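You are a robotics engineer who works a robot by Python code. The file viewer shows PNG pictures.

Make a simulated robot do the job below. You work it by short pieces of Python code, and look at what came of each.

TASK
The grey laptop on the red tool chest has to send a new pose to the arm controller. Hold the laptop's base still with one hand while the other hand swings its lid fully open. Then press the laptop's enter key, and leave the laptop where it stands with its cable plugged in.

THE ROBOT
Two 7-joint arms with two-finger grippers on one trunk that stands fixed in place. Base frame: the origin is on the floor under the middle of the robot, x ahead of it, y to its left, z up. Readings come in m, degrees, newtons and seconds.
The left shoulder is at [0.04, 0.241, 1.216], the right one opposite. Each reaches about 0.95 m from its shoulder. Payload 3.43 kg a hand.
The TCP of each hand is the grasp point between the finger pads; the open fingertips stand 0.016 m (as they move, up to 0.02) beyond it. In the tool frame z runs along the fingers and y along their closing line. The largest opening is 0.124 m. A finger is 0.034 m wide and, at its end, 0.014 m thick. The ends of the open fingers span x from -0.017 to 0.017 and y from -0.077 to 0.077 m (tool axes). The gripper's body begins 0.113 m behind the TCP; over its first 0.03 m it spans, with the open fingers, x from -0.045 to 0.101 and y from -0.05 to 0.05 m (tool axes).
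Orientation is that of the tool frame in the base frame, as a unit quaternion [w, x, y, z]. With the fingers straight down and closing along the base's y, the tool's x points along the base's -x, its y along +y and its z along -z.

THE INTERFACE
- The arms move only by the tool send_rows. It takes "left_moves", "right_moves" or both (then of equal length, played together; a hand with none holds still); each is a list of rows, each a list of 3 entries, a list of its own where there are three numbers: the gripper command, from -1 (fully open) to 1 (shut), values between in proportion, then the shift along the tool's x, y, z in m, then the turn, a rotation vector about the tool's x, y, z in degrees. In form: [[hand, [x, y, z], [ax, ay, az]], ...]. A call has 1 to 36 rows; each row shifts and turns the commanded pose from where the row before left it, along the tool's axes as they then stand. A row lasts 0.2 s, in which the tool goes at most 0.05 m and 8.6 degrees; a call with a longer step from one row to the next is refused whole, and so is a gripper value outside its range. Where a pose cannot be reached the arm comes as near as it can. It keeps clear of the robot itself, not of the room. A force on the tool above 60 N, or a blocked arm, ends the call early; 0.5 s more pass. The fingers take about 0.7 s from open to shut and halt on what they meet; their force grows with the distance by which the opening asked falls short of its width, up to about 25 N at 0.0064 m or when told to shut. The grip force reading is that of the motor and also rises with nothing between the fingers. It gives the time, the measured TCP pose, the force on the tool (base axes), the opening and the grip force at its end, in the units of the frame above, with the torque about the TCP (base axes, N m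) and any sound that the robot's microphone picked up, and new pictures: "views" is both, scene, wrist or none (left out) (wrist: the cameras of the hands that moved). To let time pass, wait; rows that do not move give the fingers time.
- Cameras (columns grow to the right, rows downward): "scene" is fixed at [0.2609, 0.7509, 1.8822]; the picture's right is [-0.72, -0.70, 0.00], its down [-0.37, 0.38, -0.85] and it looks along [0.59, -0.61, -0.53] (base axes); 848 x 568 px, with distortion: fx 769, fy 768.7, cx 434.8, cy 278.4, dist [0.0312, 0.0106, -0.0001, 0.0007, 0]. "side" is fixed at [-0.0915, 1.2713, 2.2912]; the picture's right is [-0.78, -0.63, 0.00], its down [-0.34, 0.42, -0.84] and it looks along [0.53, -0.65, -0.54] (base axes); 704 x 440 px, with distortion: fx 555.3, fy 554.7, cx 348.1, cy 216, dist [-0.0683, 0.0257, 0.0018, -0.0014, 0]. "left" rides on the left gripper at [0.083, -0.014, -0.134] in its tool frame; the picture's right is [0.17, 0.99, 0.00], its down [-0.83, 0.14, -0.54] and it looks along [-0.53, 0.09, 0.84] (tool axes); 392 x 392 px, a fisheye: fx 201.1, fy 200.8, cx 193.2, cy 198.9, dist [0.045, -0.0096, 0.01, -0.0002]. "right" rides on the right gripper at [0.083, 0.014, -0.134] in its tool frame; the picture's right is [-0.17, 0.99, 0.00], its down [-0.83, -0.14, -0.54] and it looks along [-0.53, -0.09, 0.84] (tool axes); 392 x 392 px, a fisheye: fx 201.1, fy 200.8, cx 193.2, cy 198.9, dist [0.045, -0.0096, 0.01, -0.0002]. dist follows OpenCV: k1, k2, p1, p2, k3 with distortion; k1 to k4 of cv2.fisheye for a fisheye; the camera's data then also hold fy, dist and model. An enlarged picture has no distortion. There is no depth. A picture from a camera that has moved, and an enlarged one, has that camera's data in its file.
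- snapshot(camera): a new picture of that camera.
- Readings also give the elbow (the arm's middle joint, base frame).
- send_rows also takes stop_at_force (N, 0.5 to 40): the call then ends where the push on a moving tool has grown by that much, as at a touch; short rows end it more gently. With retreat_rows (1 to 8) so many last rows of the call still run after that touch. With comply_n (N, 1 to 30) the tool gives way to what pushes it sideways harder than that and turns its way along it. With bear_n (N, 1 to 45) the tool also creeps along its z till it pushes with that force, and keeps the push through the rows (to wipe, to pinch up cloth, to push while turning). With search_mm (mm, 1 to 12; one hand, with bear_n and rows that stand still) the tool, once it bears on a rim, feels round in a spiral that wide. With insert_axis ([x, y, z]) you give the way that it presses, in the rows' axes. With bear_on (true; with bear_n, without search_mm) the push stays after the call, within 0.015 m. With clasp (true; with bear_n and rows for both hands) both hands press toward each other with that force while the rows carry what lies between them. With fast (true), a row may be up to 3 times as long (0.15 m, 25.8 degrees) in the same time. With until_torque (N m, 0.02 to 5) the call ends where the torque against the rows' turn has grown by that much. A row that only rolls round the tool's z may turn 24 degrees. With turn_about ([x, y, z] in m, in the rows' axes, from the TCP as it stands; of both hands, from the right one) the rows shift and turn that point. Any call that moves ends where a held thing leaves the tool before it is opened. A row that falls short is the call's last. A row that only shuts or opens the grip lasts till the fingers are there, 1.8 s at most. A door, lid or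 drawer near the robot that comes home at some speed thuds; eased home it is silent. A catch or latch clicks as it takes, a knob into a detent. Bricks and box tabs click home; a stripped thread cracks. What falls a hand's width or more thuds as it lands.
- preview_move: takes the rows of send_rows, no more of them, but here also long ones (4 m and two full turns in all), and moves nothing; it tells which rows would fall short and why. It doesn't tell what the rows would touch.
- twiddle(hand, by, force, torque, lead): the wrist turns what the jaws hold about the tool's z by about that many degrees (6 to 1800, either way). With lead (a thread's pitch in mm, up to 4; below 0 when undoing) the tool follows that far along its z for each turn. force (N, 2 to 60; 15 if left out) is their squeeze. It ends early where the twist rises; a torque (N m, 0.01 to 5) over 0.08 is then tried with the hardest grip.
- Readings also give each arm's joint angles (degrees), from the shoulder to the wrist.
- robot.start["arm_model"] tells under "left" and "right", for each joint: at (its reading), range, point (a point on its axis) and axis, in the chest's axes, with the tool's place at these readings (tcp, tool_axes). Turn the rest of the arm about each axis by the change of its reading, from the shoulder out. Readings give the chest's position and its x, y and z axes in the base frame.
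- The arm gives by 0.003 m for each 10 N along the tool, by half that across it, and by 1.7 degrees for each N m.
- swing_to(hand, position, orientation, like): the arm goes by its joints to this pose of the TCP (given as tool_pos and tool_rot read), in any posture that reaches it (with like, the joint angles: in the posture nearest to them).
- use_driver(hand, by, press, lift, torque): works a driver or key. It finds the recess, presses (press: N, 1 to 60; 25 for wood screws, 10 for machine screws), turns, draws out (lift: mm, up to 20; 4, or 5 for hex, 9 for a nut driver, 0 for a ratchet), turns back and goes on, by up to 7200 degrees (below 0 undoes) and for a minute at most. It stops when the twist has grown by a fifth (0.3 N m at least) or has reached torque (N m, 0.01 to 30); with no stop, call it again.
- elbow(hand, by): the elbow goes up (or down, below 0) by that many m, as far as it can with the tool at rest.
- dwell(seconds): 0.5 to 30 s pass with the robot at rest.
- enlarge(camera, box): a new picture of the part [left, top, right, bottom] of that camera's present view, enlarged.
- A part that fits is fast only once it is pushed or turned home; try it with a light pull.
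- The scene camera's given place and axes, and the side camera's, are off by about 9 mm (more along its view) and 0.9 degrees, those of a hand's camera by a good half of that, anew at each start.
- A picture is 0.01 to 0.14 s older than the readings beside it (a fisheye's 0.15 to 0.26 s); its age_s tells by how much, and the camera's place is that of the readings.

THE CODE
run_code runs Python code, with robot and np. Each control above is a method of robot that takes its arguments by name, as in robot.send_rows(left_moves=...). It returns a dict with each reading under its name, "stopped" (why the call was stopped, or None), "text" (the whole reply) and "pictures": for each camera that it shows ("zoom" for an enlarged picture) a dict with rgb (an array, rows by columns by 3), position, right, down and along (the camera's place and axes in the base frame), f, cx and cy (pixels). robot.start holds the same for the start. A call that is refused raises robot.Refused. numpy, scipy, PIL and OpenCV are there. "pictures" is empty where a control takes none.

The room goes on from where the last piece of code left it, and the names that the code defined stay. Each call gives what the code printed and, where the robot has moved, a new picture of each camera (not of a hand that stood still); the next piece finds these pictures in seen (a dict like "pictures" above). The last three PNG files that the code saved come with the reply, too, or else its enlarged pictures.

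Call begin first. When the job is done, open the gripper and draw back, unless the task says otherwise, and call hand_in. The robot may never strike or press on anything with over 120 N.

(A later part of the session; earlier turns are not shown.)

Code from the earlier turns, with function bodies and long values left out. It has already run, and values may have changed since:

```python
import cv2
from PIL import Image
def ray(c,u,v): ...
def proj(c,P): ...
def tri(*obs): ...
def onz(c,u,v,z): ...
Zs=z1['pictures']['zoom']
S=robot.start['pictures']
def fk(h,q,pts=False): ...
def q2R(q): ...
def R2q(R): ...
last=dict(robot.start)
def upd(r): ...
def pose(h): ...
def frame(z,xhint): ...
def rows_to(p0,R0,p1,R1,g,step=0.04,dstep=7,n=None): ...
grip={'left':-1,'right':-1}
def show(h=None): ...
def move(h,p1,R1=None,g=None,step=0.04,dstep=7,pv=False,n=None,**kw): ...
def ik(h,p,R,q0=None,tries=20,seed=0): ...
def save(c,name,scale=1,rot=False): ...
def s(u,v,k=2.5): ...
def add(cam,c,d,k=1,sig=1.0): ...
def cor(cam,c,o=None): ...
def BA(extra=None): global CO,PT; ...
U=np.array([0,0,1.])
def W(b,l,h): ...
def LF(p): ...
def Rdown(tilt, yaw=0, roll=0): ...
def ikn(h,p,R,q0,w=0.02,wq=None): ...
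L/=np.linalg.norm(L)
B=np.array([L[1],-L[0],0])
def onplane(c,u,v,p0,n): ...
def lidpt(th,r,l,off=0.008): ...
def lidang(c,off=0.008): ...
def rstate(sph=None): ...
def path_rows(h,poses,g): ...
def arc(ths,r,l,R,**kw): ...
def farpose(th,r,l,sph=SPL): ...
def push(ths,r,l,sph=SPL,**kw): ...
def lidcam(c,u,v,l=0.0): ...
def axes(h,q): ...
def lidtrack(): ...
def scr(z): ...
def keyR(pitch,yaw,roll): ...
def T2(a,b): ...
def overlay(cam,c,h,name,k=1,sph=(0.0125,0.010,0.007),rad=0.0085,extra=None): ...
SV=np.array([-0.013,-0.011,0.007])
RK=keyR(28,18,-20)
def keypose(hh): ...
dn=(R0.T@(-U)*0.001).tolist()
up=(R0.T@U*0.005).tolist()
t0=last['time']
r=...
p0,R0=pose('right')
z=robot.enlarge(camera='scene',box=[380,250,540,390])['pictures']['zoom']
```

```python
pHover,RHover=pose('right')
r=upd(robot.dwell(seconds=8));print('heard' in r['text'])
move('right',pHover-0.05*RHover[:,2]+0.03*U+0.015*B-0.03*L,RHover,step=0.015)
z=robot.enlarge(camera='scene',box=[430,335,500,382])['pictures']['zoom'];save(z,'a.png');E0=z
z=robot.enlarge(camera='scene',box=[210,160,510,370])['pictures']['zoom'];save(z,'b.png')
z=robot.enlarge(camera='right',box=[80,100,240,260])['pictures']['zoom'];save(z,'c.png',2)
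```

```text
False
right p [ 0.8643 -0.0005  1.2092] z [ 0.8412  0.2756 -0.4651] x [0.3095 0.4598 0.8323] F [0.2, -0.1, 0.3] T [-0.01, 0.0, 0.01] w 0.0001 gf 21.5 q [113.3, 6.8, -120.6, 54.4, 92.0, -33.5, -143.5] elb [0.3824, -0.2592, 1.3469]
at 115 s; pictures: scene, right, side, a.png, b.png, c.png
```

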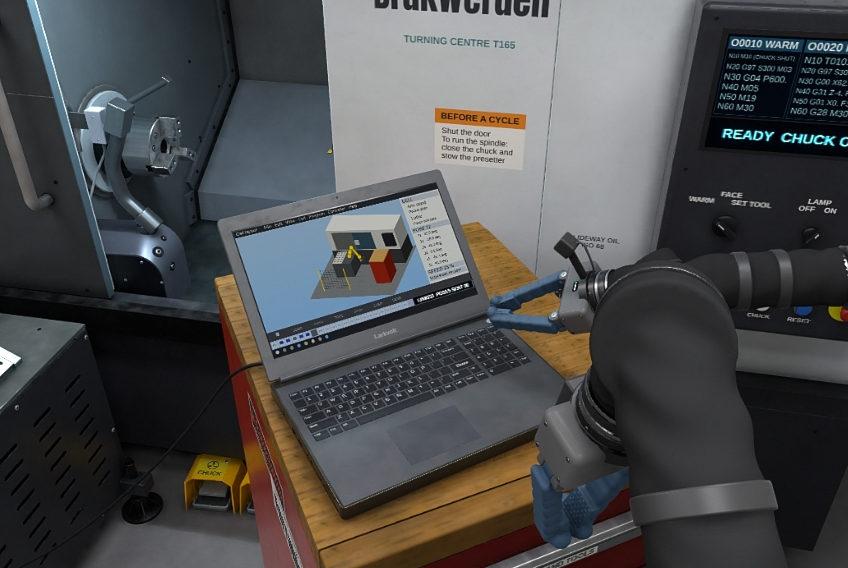

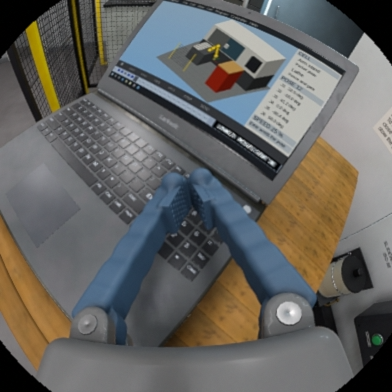

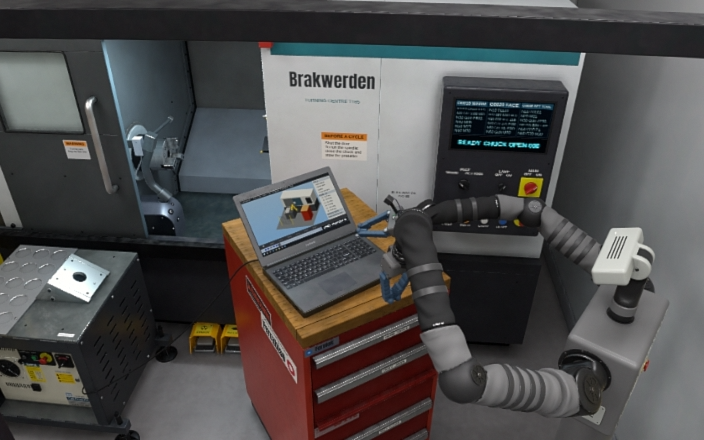

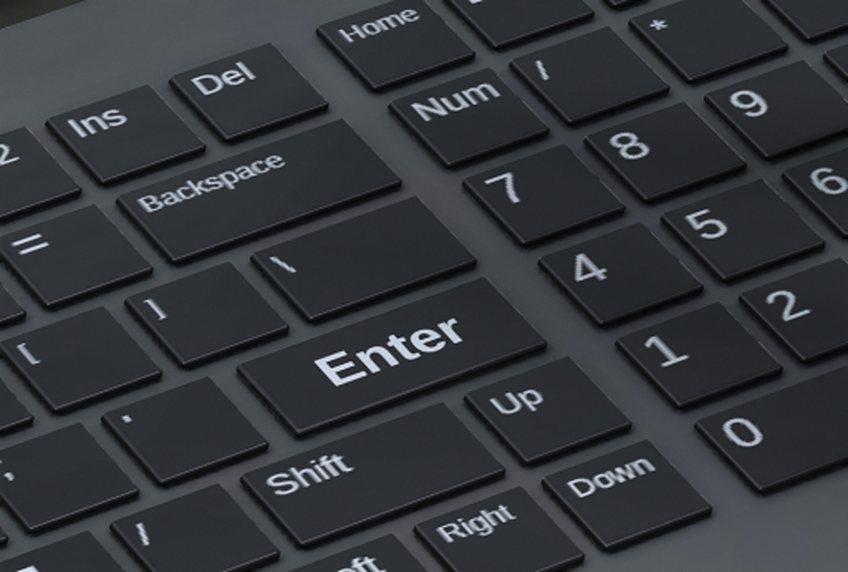

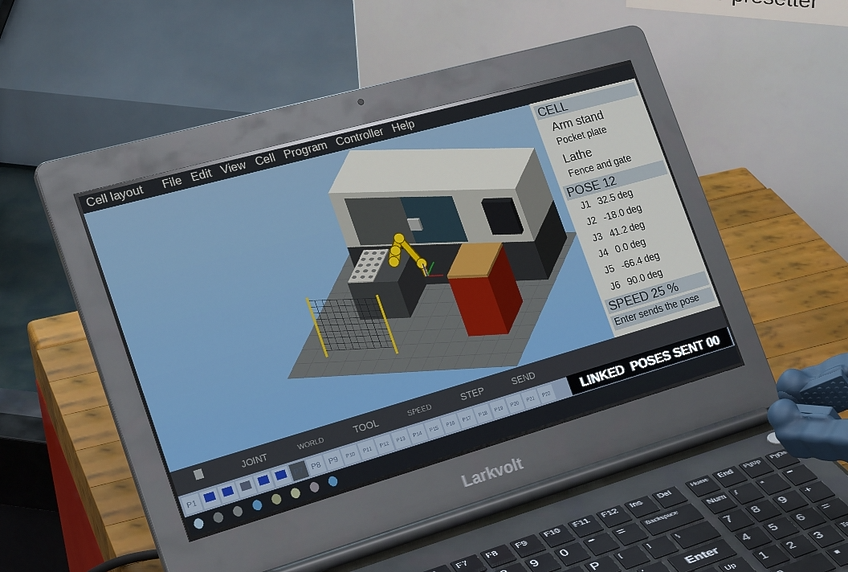

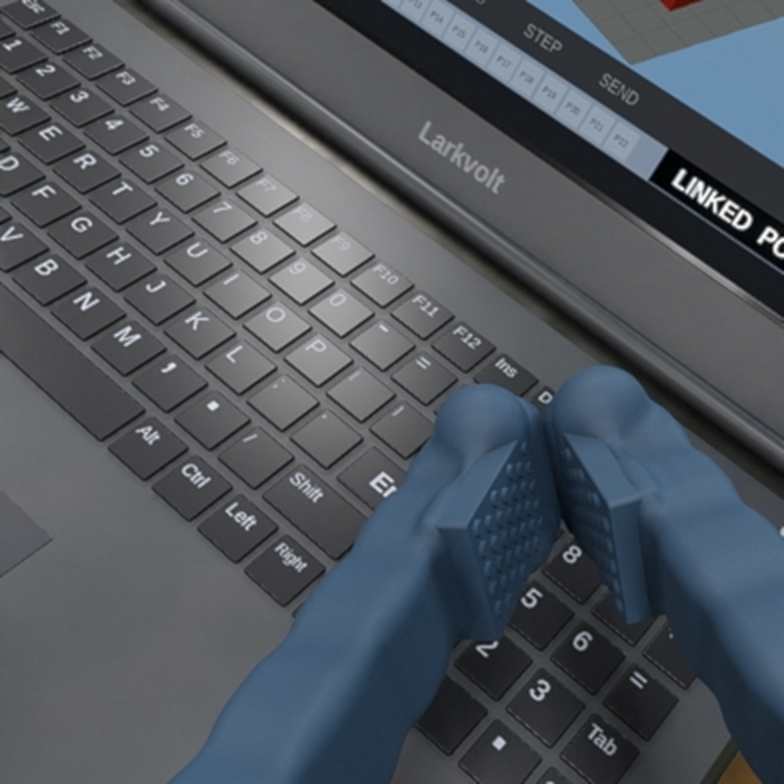

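```python
tg=W(0.1700,0.1150,0.0)
move('right',tg+0.045*U,RK,step=0.015)
move('right',tg+0.033*U,RK,step=0.004)
move('right',tg+0.0255*U,RK,step=0.002)
log=[]
def grab():
    a=robot.enlarge(camera='scene',box=[440,345,492,380])['pictures']['zoom']
    b=robot.enlarge(camera='right',box=[160,200,225,265])['pictures']['zoom']
    c=robot.enlarge(camera='scene',box=[405,270,485,320])['pictures']['zoom']
    return a,b,c
def stepdown(d=0.0006):
    p0,R0=pose('right')
    r=upd(robot.send_rows(right_moves=[[1,(R0.T@(-U)*d).tolist(),[0,0,0]]]+[[1,[0,0,0],[0,0,0]]]*3))
    heard=[l for l in r['text'].split('\n') if 'heard' in l]
    print(LF(pose('right')[0]),r.get('right_mean force'),heard,r['stopped']);return r,heard
log.append(grab())
for i in range(12):
    r,heard=stepdown()
    if heard or r['right_mean force'][2]>2.5: break
log.append(grab())
def sheet(items,name):
    rows=[np.hstack([cv2.resize(np.asarray(z['rgb']).astype(np.uint8),(int(z['rgb'].shape[1]*380/z['rgb'].shape[0]),380)) for z in it]) for it in items]
    Image.fromarray(np.vstack(rows)).save(name)
sheet(log,'a.png')
```

```text
right p [0.8949 0.0473 1.1645] z [ 0.8378  0.2755 -0.4714] x [0.3158 0.4598 0.83  ] F [0.3, 0.3, 0.0] T [0.01, 0.05, -0.01] w 0.0001 gf 21.7 q [102.0, -5.1, -113.9, 31.4, 98.2, -34.5, -158.8] elb [0.399, -0.1813, 1.278]
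right p [0.898  0.0474 1.1505] z [ 0.8383  0.2779 -0.4691] x [0.3133 0.4585 0.8316] F [0.3, -1.5, 0.6] T [-0.02, 0.0, -0.01] w 0.0001 gf 21.7 q [100.8, -5.2, -114.4, 31.3, 96.6, -33.2, -158.0] elb [0.3984, -0.1809, 1.2686]
right p [0.8943 0.0466 1.1429] z [ 0.8431  0.26   -0.4708] x [0.3167 0.4676 0.8253] F [-0.7, 0.9, 0.4] T [0.02, 0.0, -0.03] w 0.0001 gf 21.8 q [101.0, -4.8, -116.3, 33.5, 93.8, -32.6, -154.1] elb [0.3963, -0.1805, 1.2694]
[0.1686 0.1133 0.0258] [-0.27, -0.09, 0.09] [] None
[0.1699 0.1148 0.0234] [0.26, 0.1, 0.57] [] None
[0.1699 0.1148 0.0233] [0.17, 0.77, 1.56] [] None
[0.169  0.1149 0.0219] [0.54, -0.05, 1.83] [] None
[0.169  0.1149 0.0214] [0.5, 0.13, 1.89] ['heard: click'] None
at 124 s; pictures: scene, right, side, a.png
```

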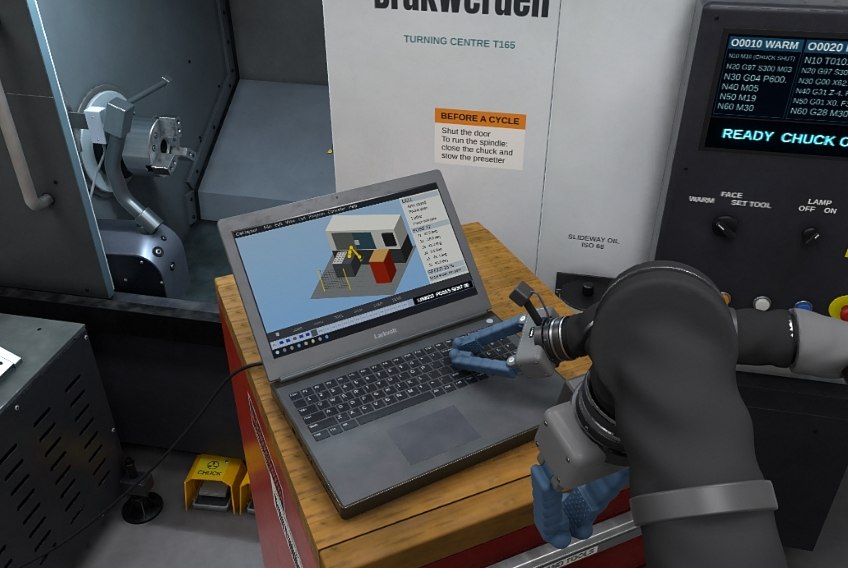

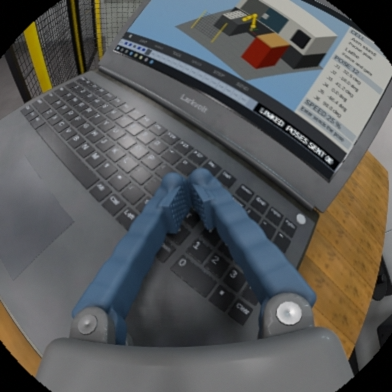

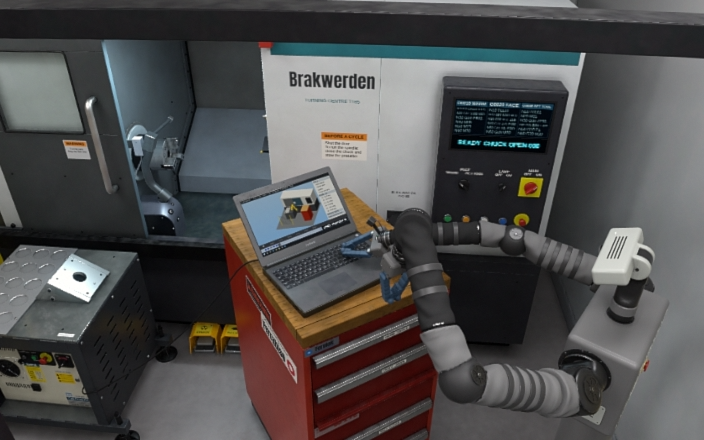

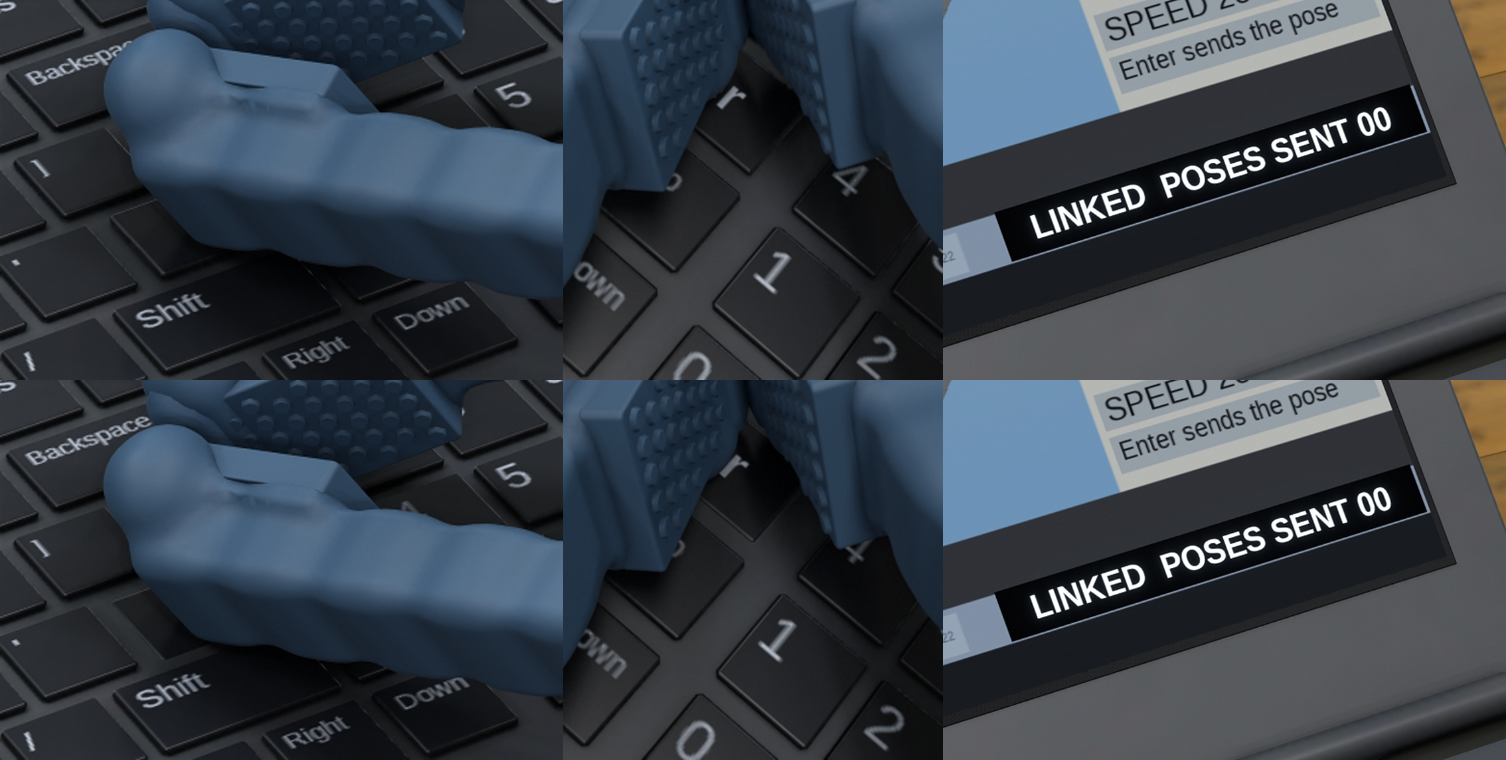

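```python
log=[]
for i in range(7):
    r,heard=stepdown()
    if r['right_mean force'][2]>5.5: break
log.append(grab())
p0,R0=pose('right')
r=upd(robot.send_rows(right_moves=[[1,(R0.T@U*0.005).tolist(),[0,0,0]]]*4));print([l for l in r['text'].split('\n') if 'heard' in l])
log.append(grab())
sheet(log,'a.png')
```

```text
[0.1693 0.1141 0.0219] [0.54, -0.13, 2.85] [] None
[0.1692 0.1141 0.0218] [0.91, -0.11, 4.79] [] None
[0.1692 0.1141 0.0218] [0.84, 0.41, 4.2] [] None
[0.1692 0.1141 0.0217] [0.43, 0.05, 6.33] [] None
[]
at 128 s; pictures: scene, right, side, a.png
```

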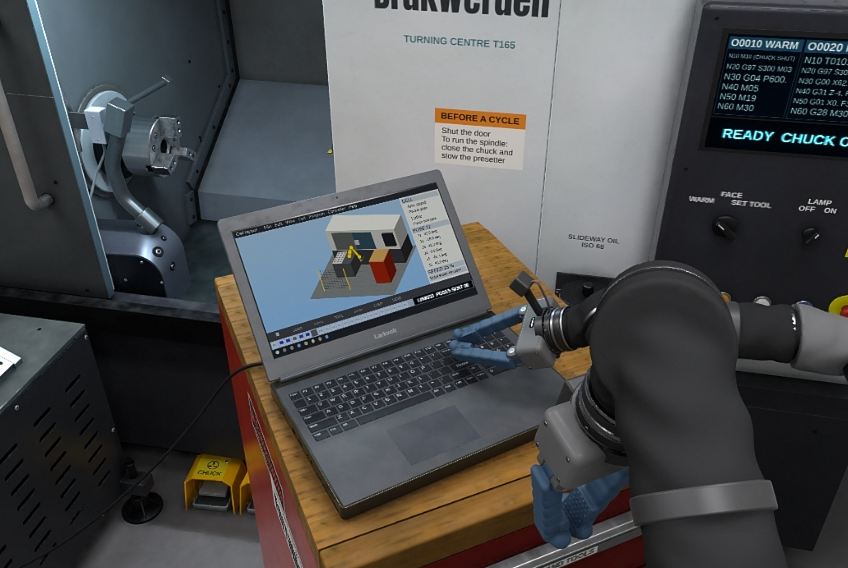

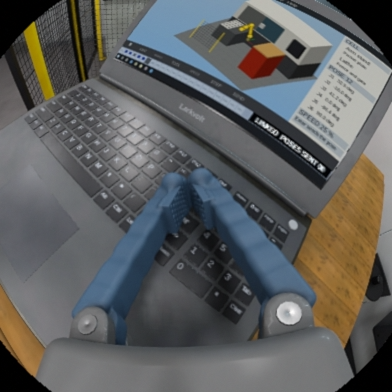

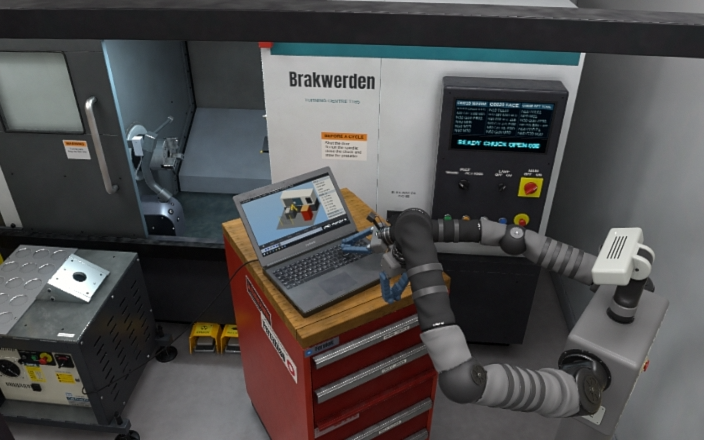

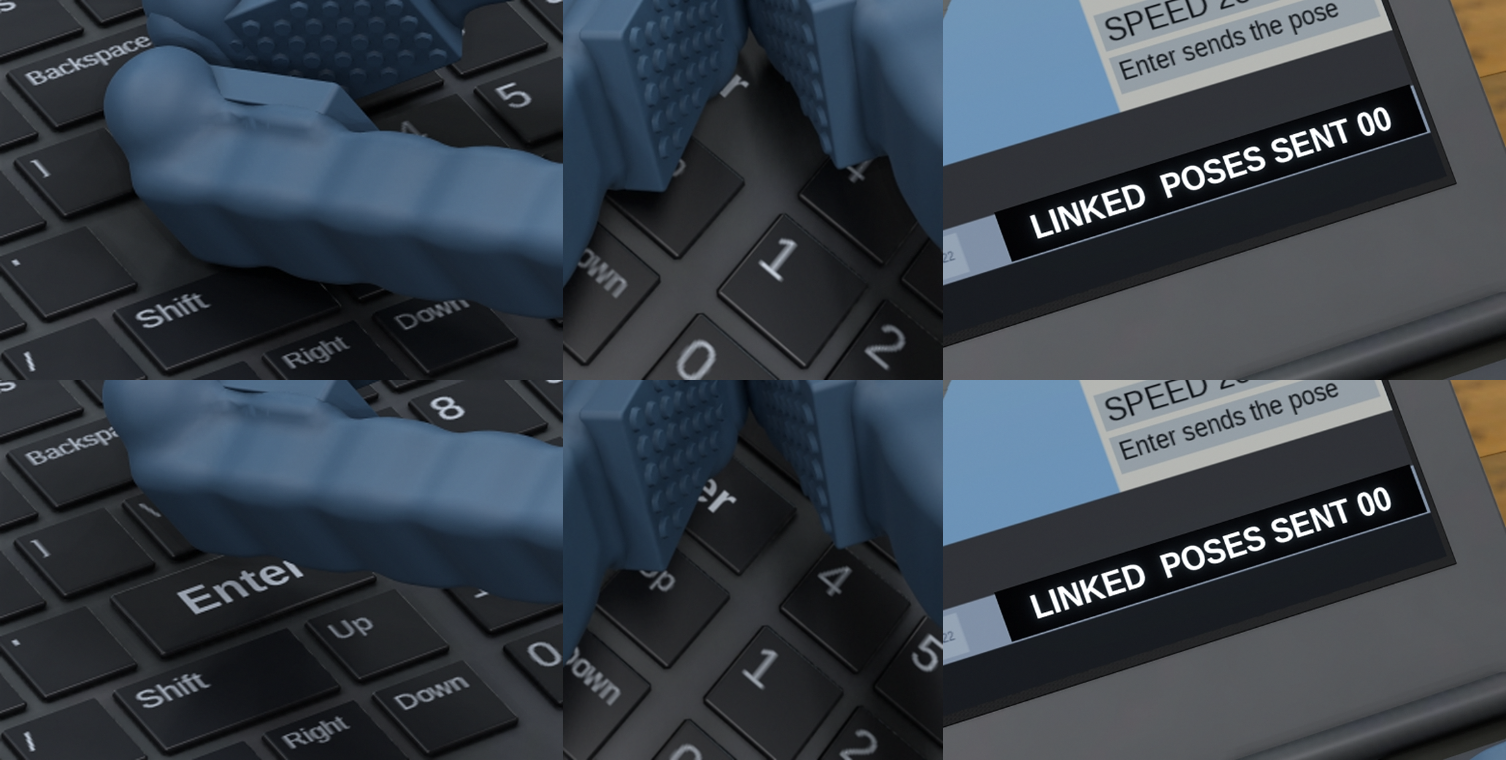

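```python
p0,R0=pose('right')
move('right',p0-0.08*R0[:,2]+0.04*U-0.03*L,R0,step=0.02)
sd=robot.snapshot(camera='side')['pictures']['side']
A=np.asarray(S['side']['rgb']).astype(np.uint8)[230:440,0:260];Bn=np.asarray(sd['rgb']).astype(np.uint8)[230:440,0:260]
Image.fromarray(np.hstack([A,Bn])).resize((1560,630),Image.LANCZOS).save('a.png')
z=robot.enlarge(camera='side',box=[0,320,140,430])['pictures']['zoom'];save(z,'b.png',1.5)
z=robot.enlarge(camera='scene',box=[0,300,340,568])['pictures']['zoom'];save(z,'c.png')
```

```text
right p [ 0.819  -0.0008  1.2319] z [ 0.8428  0.2628 -0.4696] x [0.3146 0.4675 0.8261] F [0.2, -0.5, -0.5] T [-0.01, 0.04, -0.03] w 0.0001 gf 21.6 q [121.1, 10.6, -123.8, 68.6, 86.1, -36.2, -129.8] elb [0.3604, -0.2834, 1.3875]
at 130 s; pictures: scene, right, side, a.png, b.png, c.png
```

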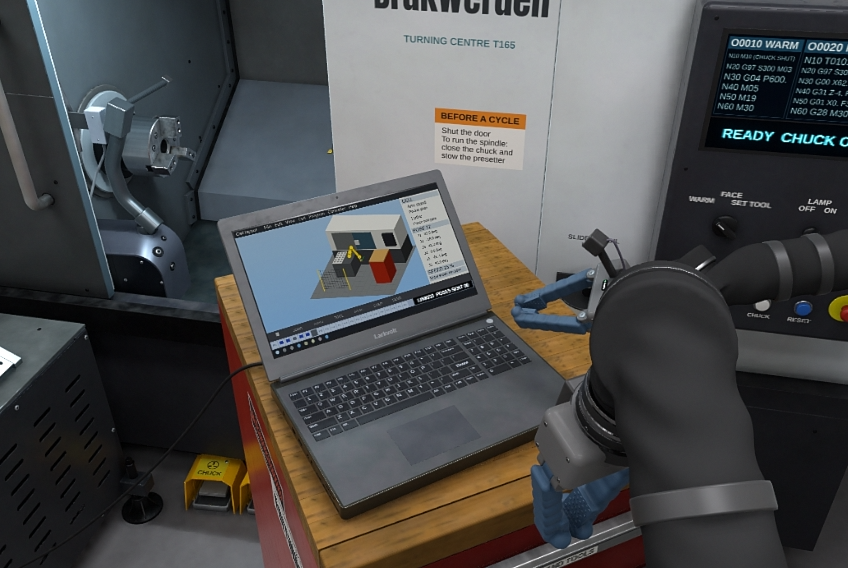

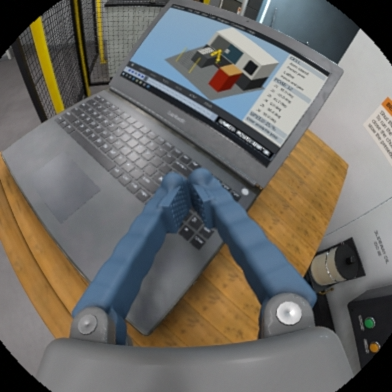

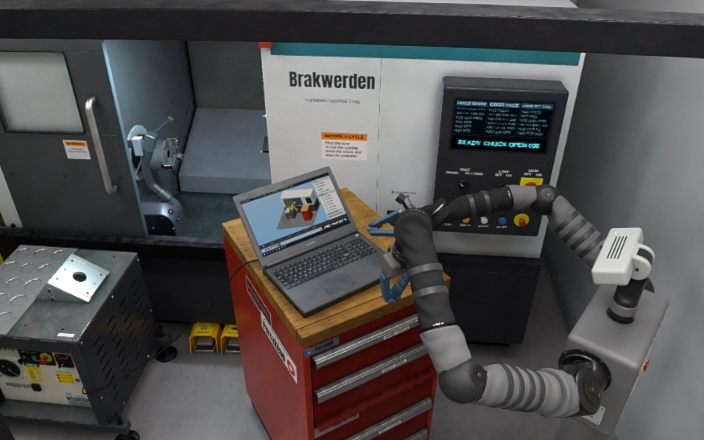

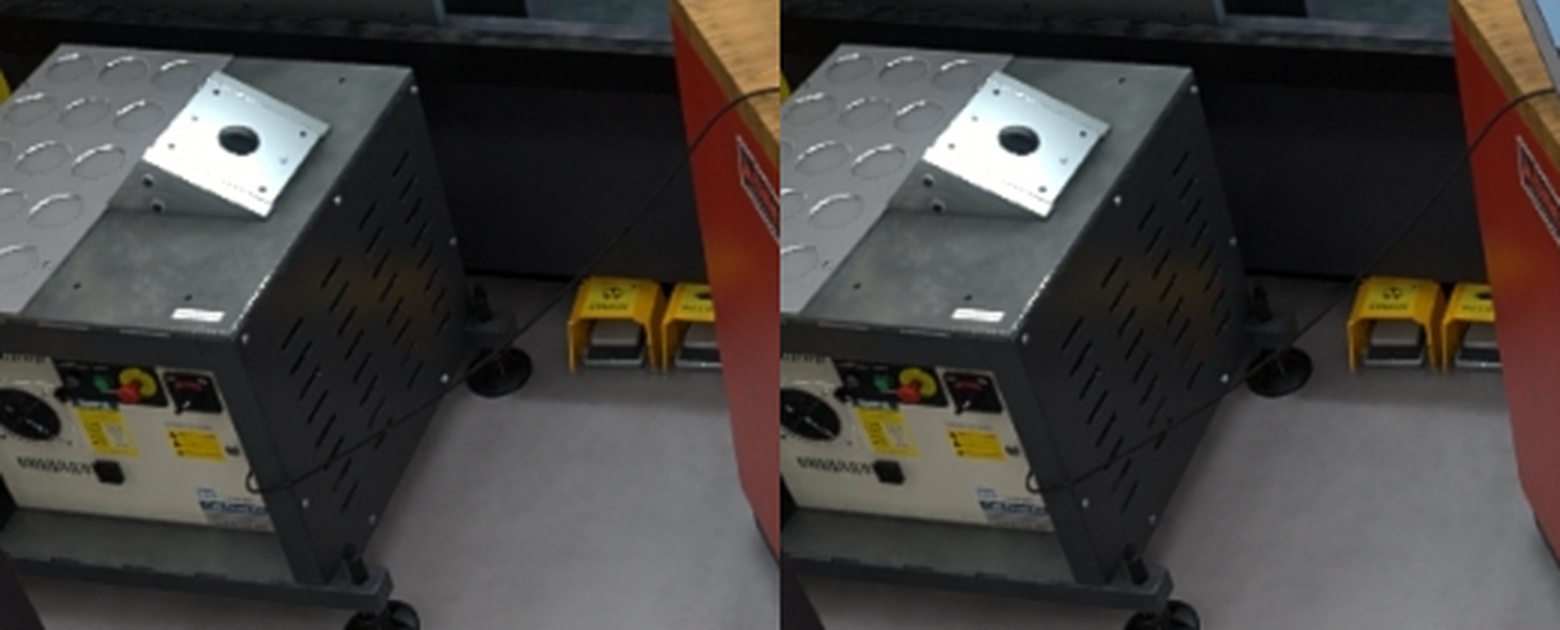

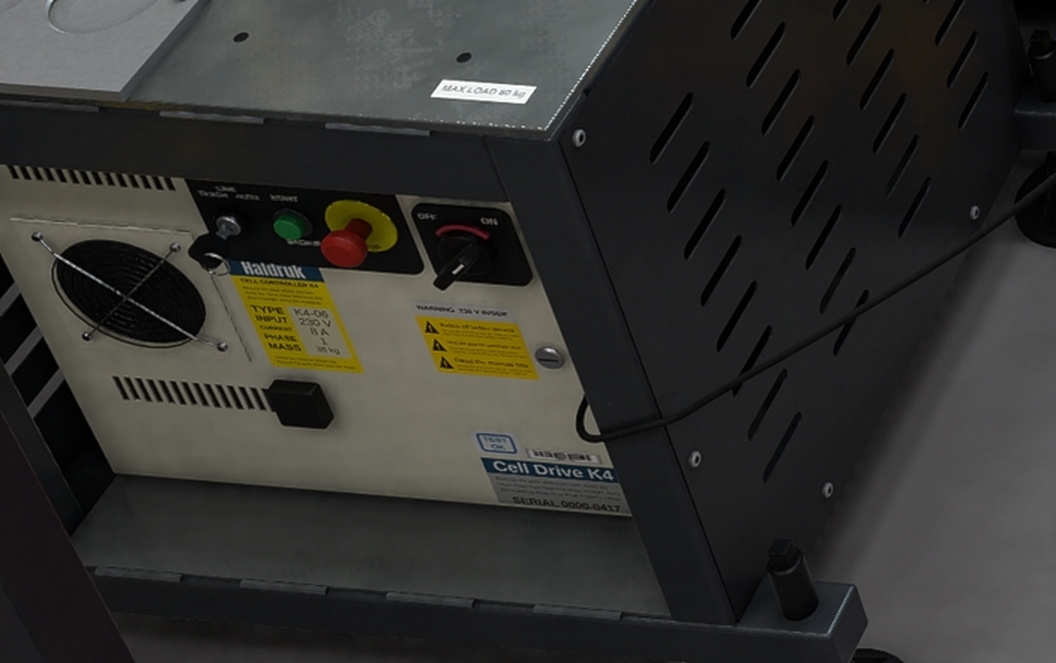

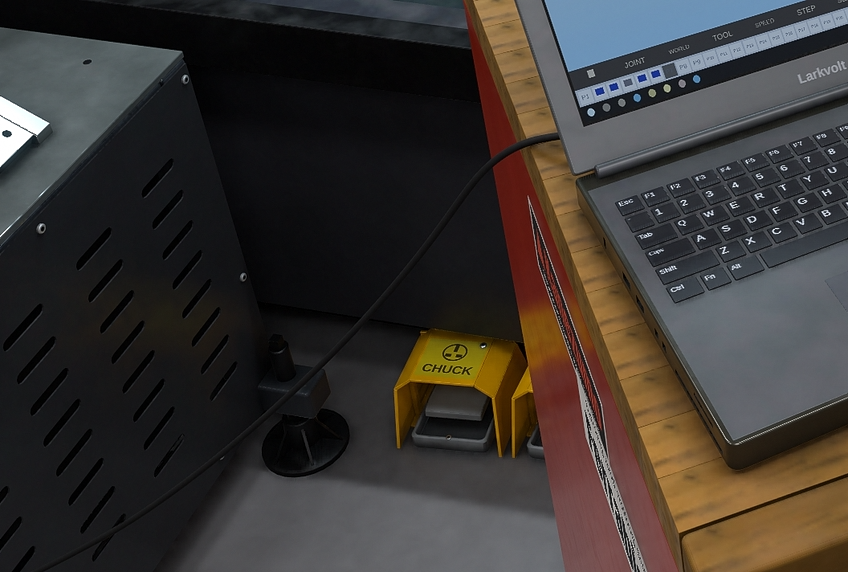

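```python
move('right',[0.62,-0.17,1.38],Rdown(80,10,180),step=0.035,dstep=5)
move('left',[0.42,0.30,1.46],Rdown(5,-10),step=0.035)
r=upd(robot.send_rows(left_moves=[[-1,[0,0,0],[0,0,0]]]*2,right_moves=[[-1,[0,0,0],[0,0,0]]]*2));grip.update(left=-1,right=-1)
r=upd(robot.dwell(seconds=25));print([l for l in r['text'].split('\n') if 'heard' in l]);show()
print('lid',scr(lidtrack()))
z=robot.enlarge(camera='scene',box=[240,260,620,540])['pictures']['zoom'];save(z,'a.png')
g=lambda c:cv2.cvtColor(np.asarray(c['rgb']).astype(np.uint8),cv2.COLOR_RGB2GRAY)
for nm,(x,y) in dict(FL=(245,505),FR=(753,300)).items():
    m=cv2.matchTemplate(g(z),g(Zs)[y-30:y+30,x-30:x+30],cv2.TM_CCOEFF_NORMED);_,mx,_,loc=cv2.minMaxLoc(m);print(nm,'shift px',loc[0]-x+30,loc[1]-y+30,round(mx,2))
z2=robot.enlarge(camera='scene',box=[200,150,560,400])['pictures']['zoom'];save(z2,'b.png')
```

```text
right p [ 0.6194 -0.1743  1.3821] z [ 0.9687  0.1745 -0.1763] x [0.1745 0.0254 0.9843] F [-0.1, 0.1, -0.1] T [-0.02, -0.01, -0.03] w 0.0001 gf 21.7 q [142.7, 49.5, -115.7, 120.7, 64.8, -62.3, -79.0] elb [0.2086, -0.4996, 1.415]
left p [0.4199 0.2982 1.4631] z [ 0.0906 -0.0197 -0.9957] x [-0.9816  0.1667 -0.0926] F [0.4, 0.2, -0.2] T [0.03, 0.0, -0.01] w 0.0 gf 24.1 q [160.6, 34.6, -121.9, 69.2, -116.3, 161.8, 129.4] elb [0.1608, 0.4284, 1.5109]
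[]
left p [0.4207 0.2962 1.4634] z [ 0.0851 -0.0132 -0.9963] x [-0.9822  0.1669 -0.0861] F [-0.1, 0.2, 0.2] T [0.0, -0.01, 0.01] w 0.1239 gf 0.0 q [160.8, 34.3, -122.4, 69.0, -116.3, 162.0, 128.9] elb [0.1594, 0.4254, 1.5092]
right p [ 0.6193 -0.1746  1.3818] z [ 0.9687  0.1745 -0.1763] x [0.1745 0.0254 0.9843] F [-0.1, -0.2, -0.2] T [-0.01, -0.02, -0.01] w 0.1235 gf 0.0 q [142.7, 49.5, -115.6, 120.7, 64.8, -62.5, -79.0] elb [0.2071, -0.5005, 1.4134]
lid ((-4, 2), 0.99, (np.float64(134.23523748971118), np.float64(0.26511164165040413)))
FL shift px 1 0 0.95
FR shift px 0 -1 0.98
at 160 s; pictures: scene, right, left, side, a.png, b.png
```

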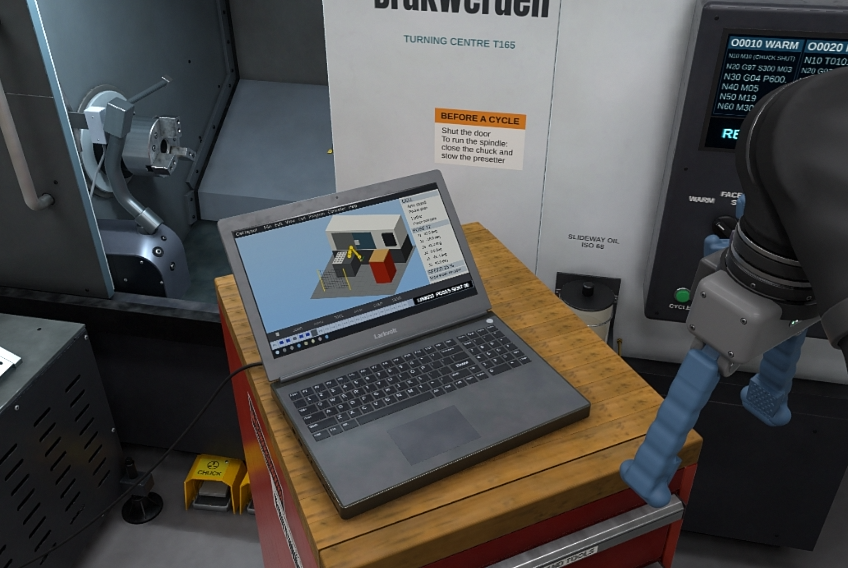

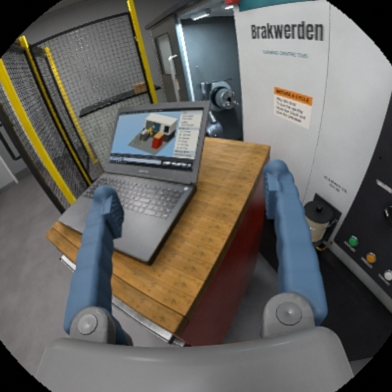

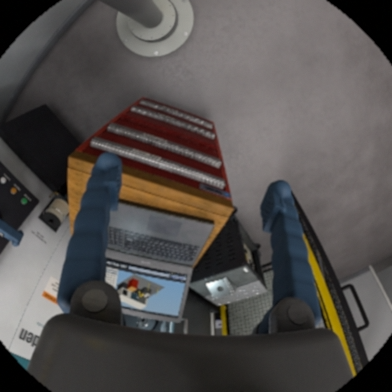

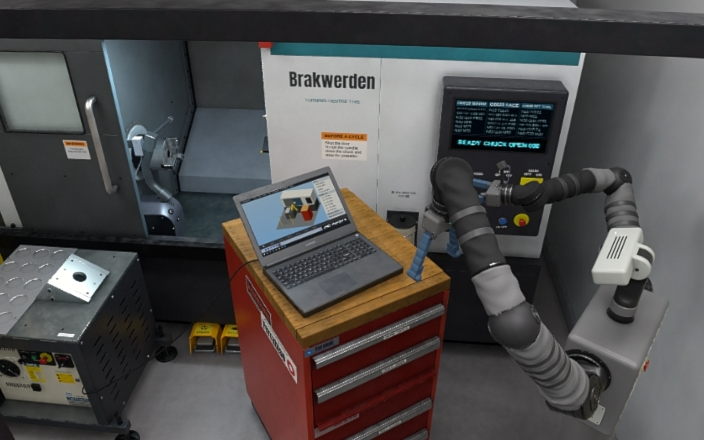

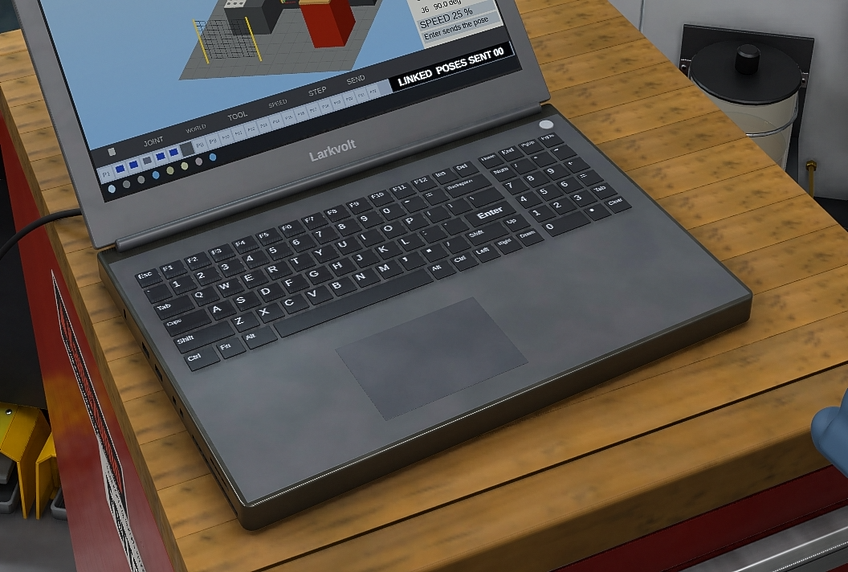

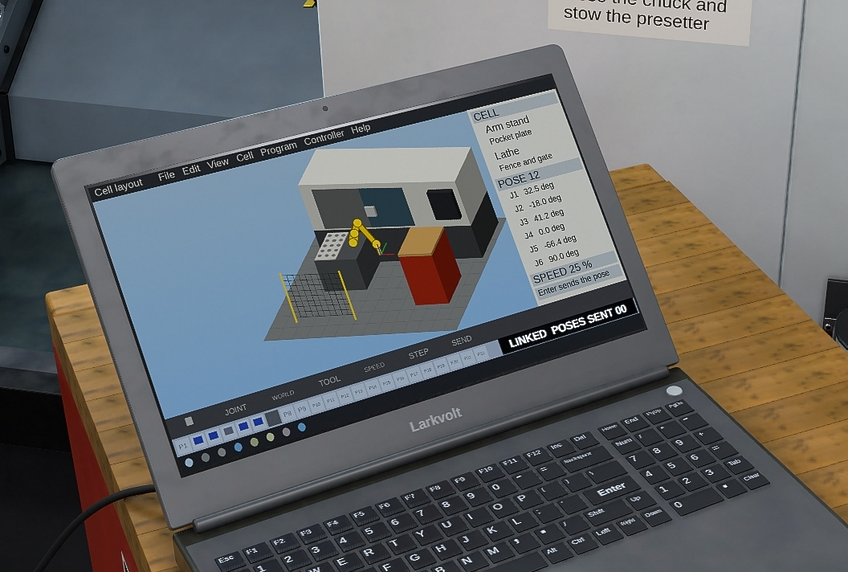

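Request:
hand_in()

```text
Handed in.
```

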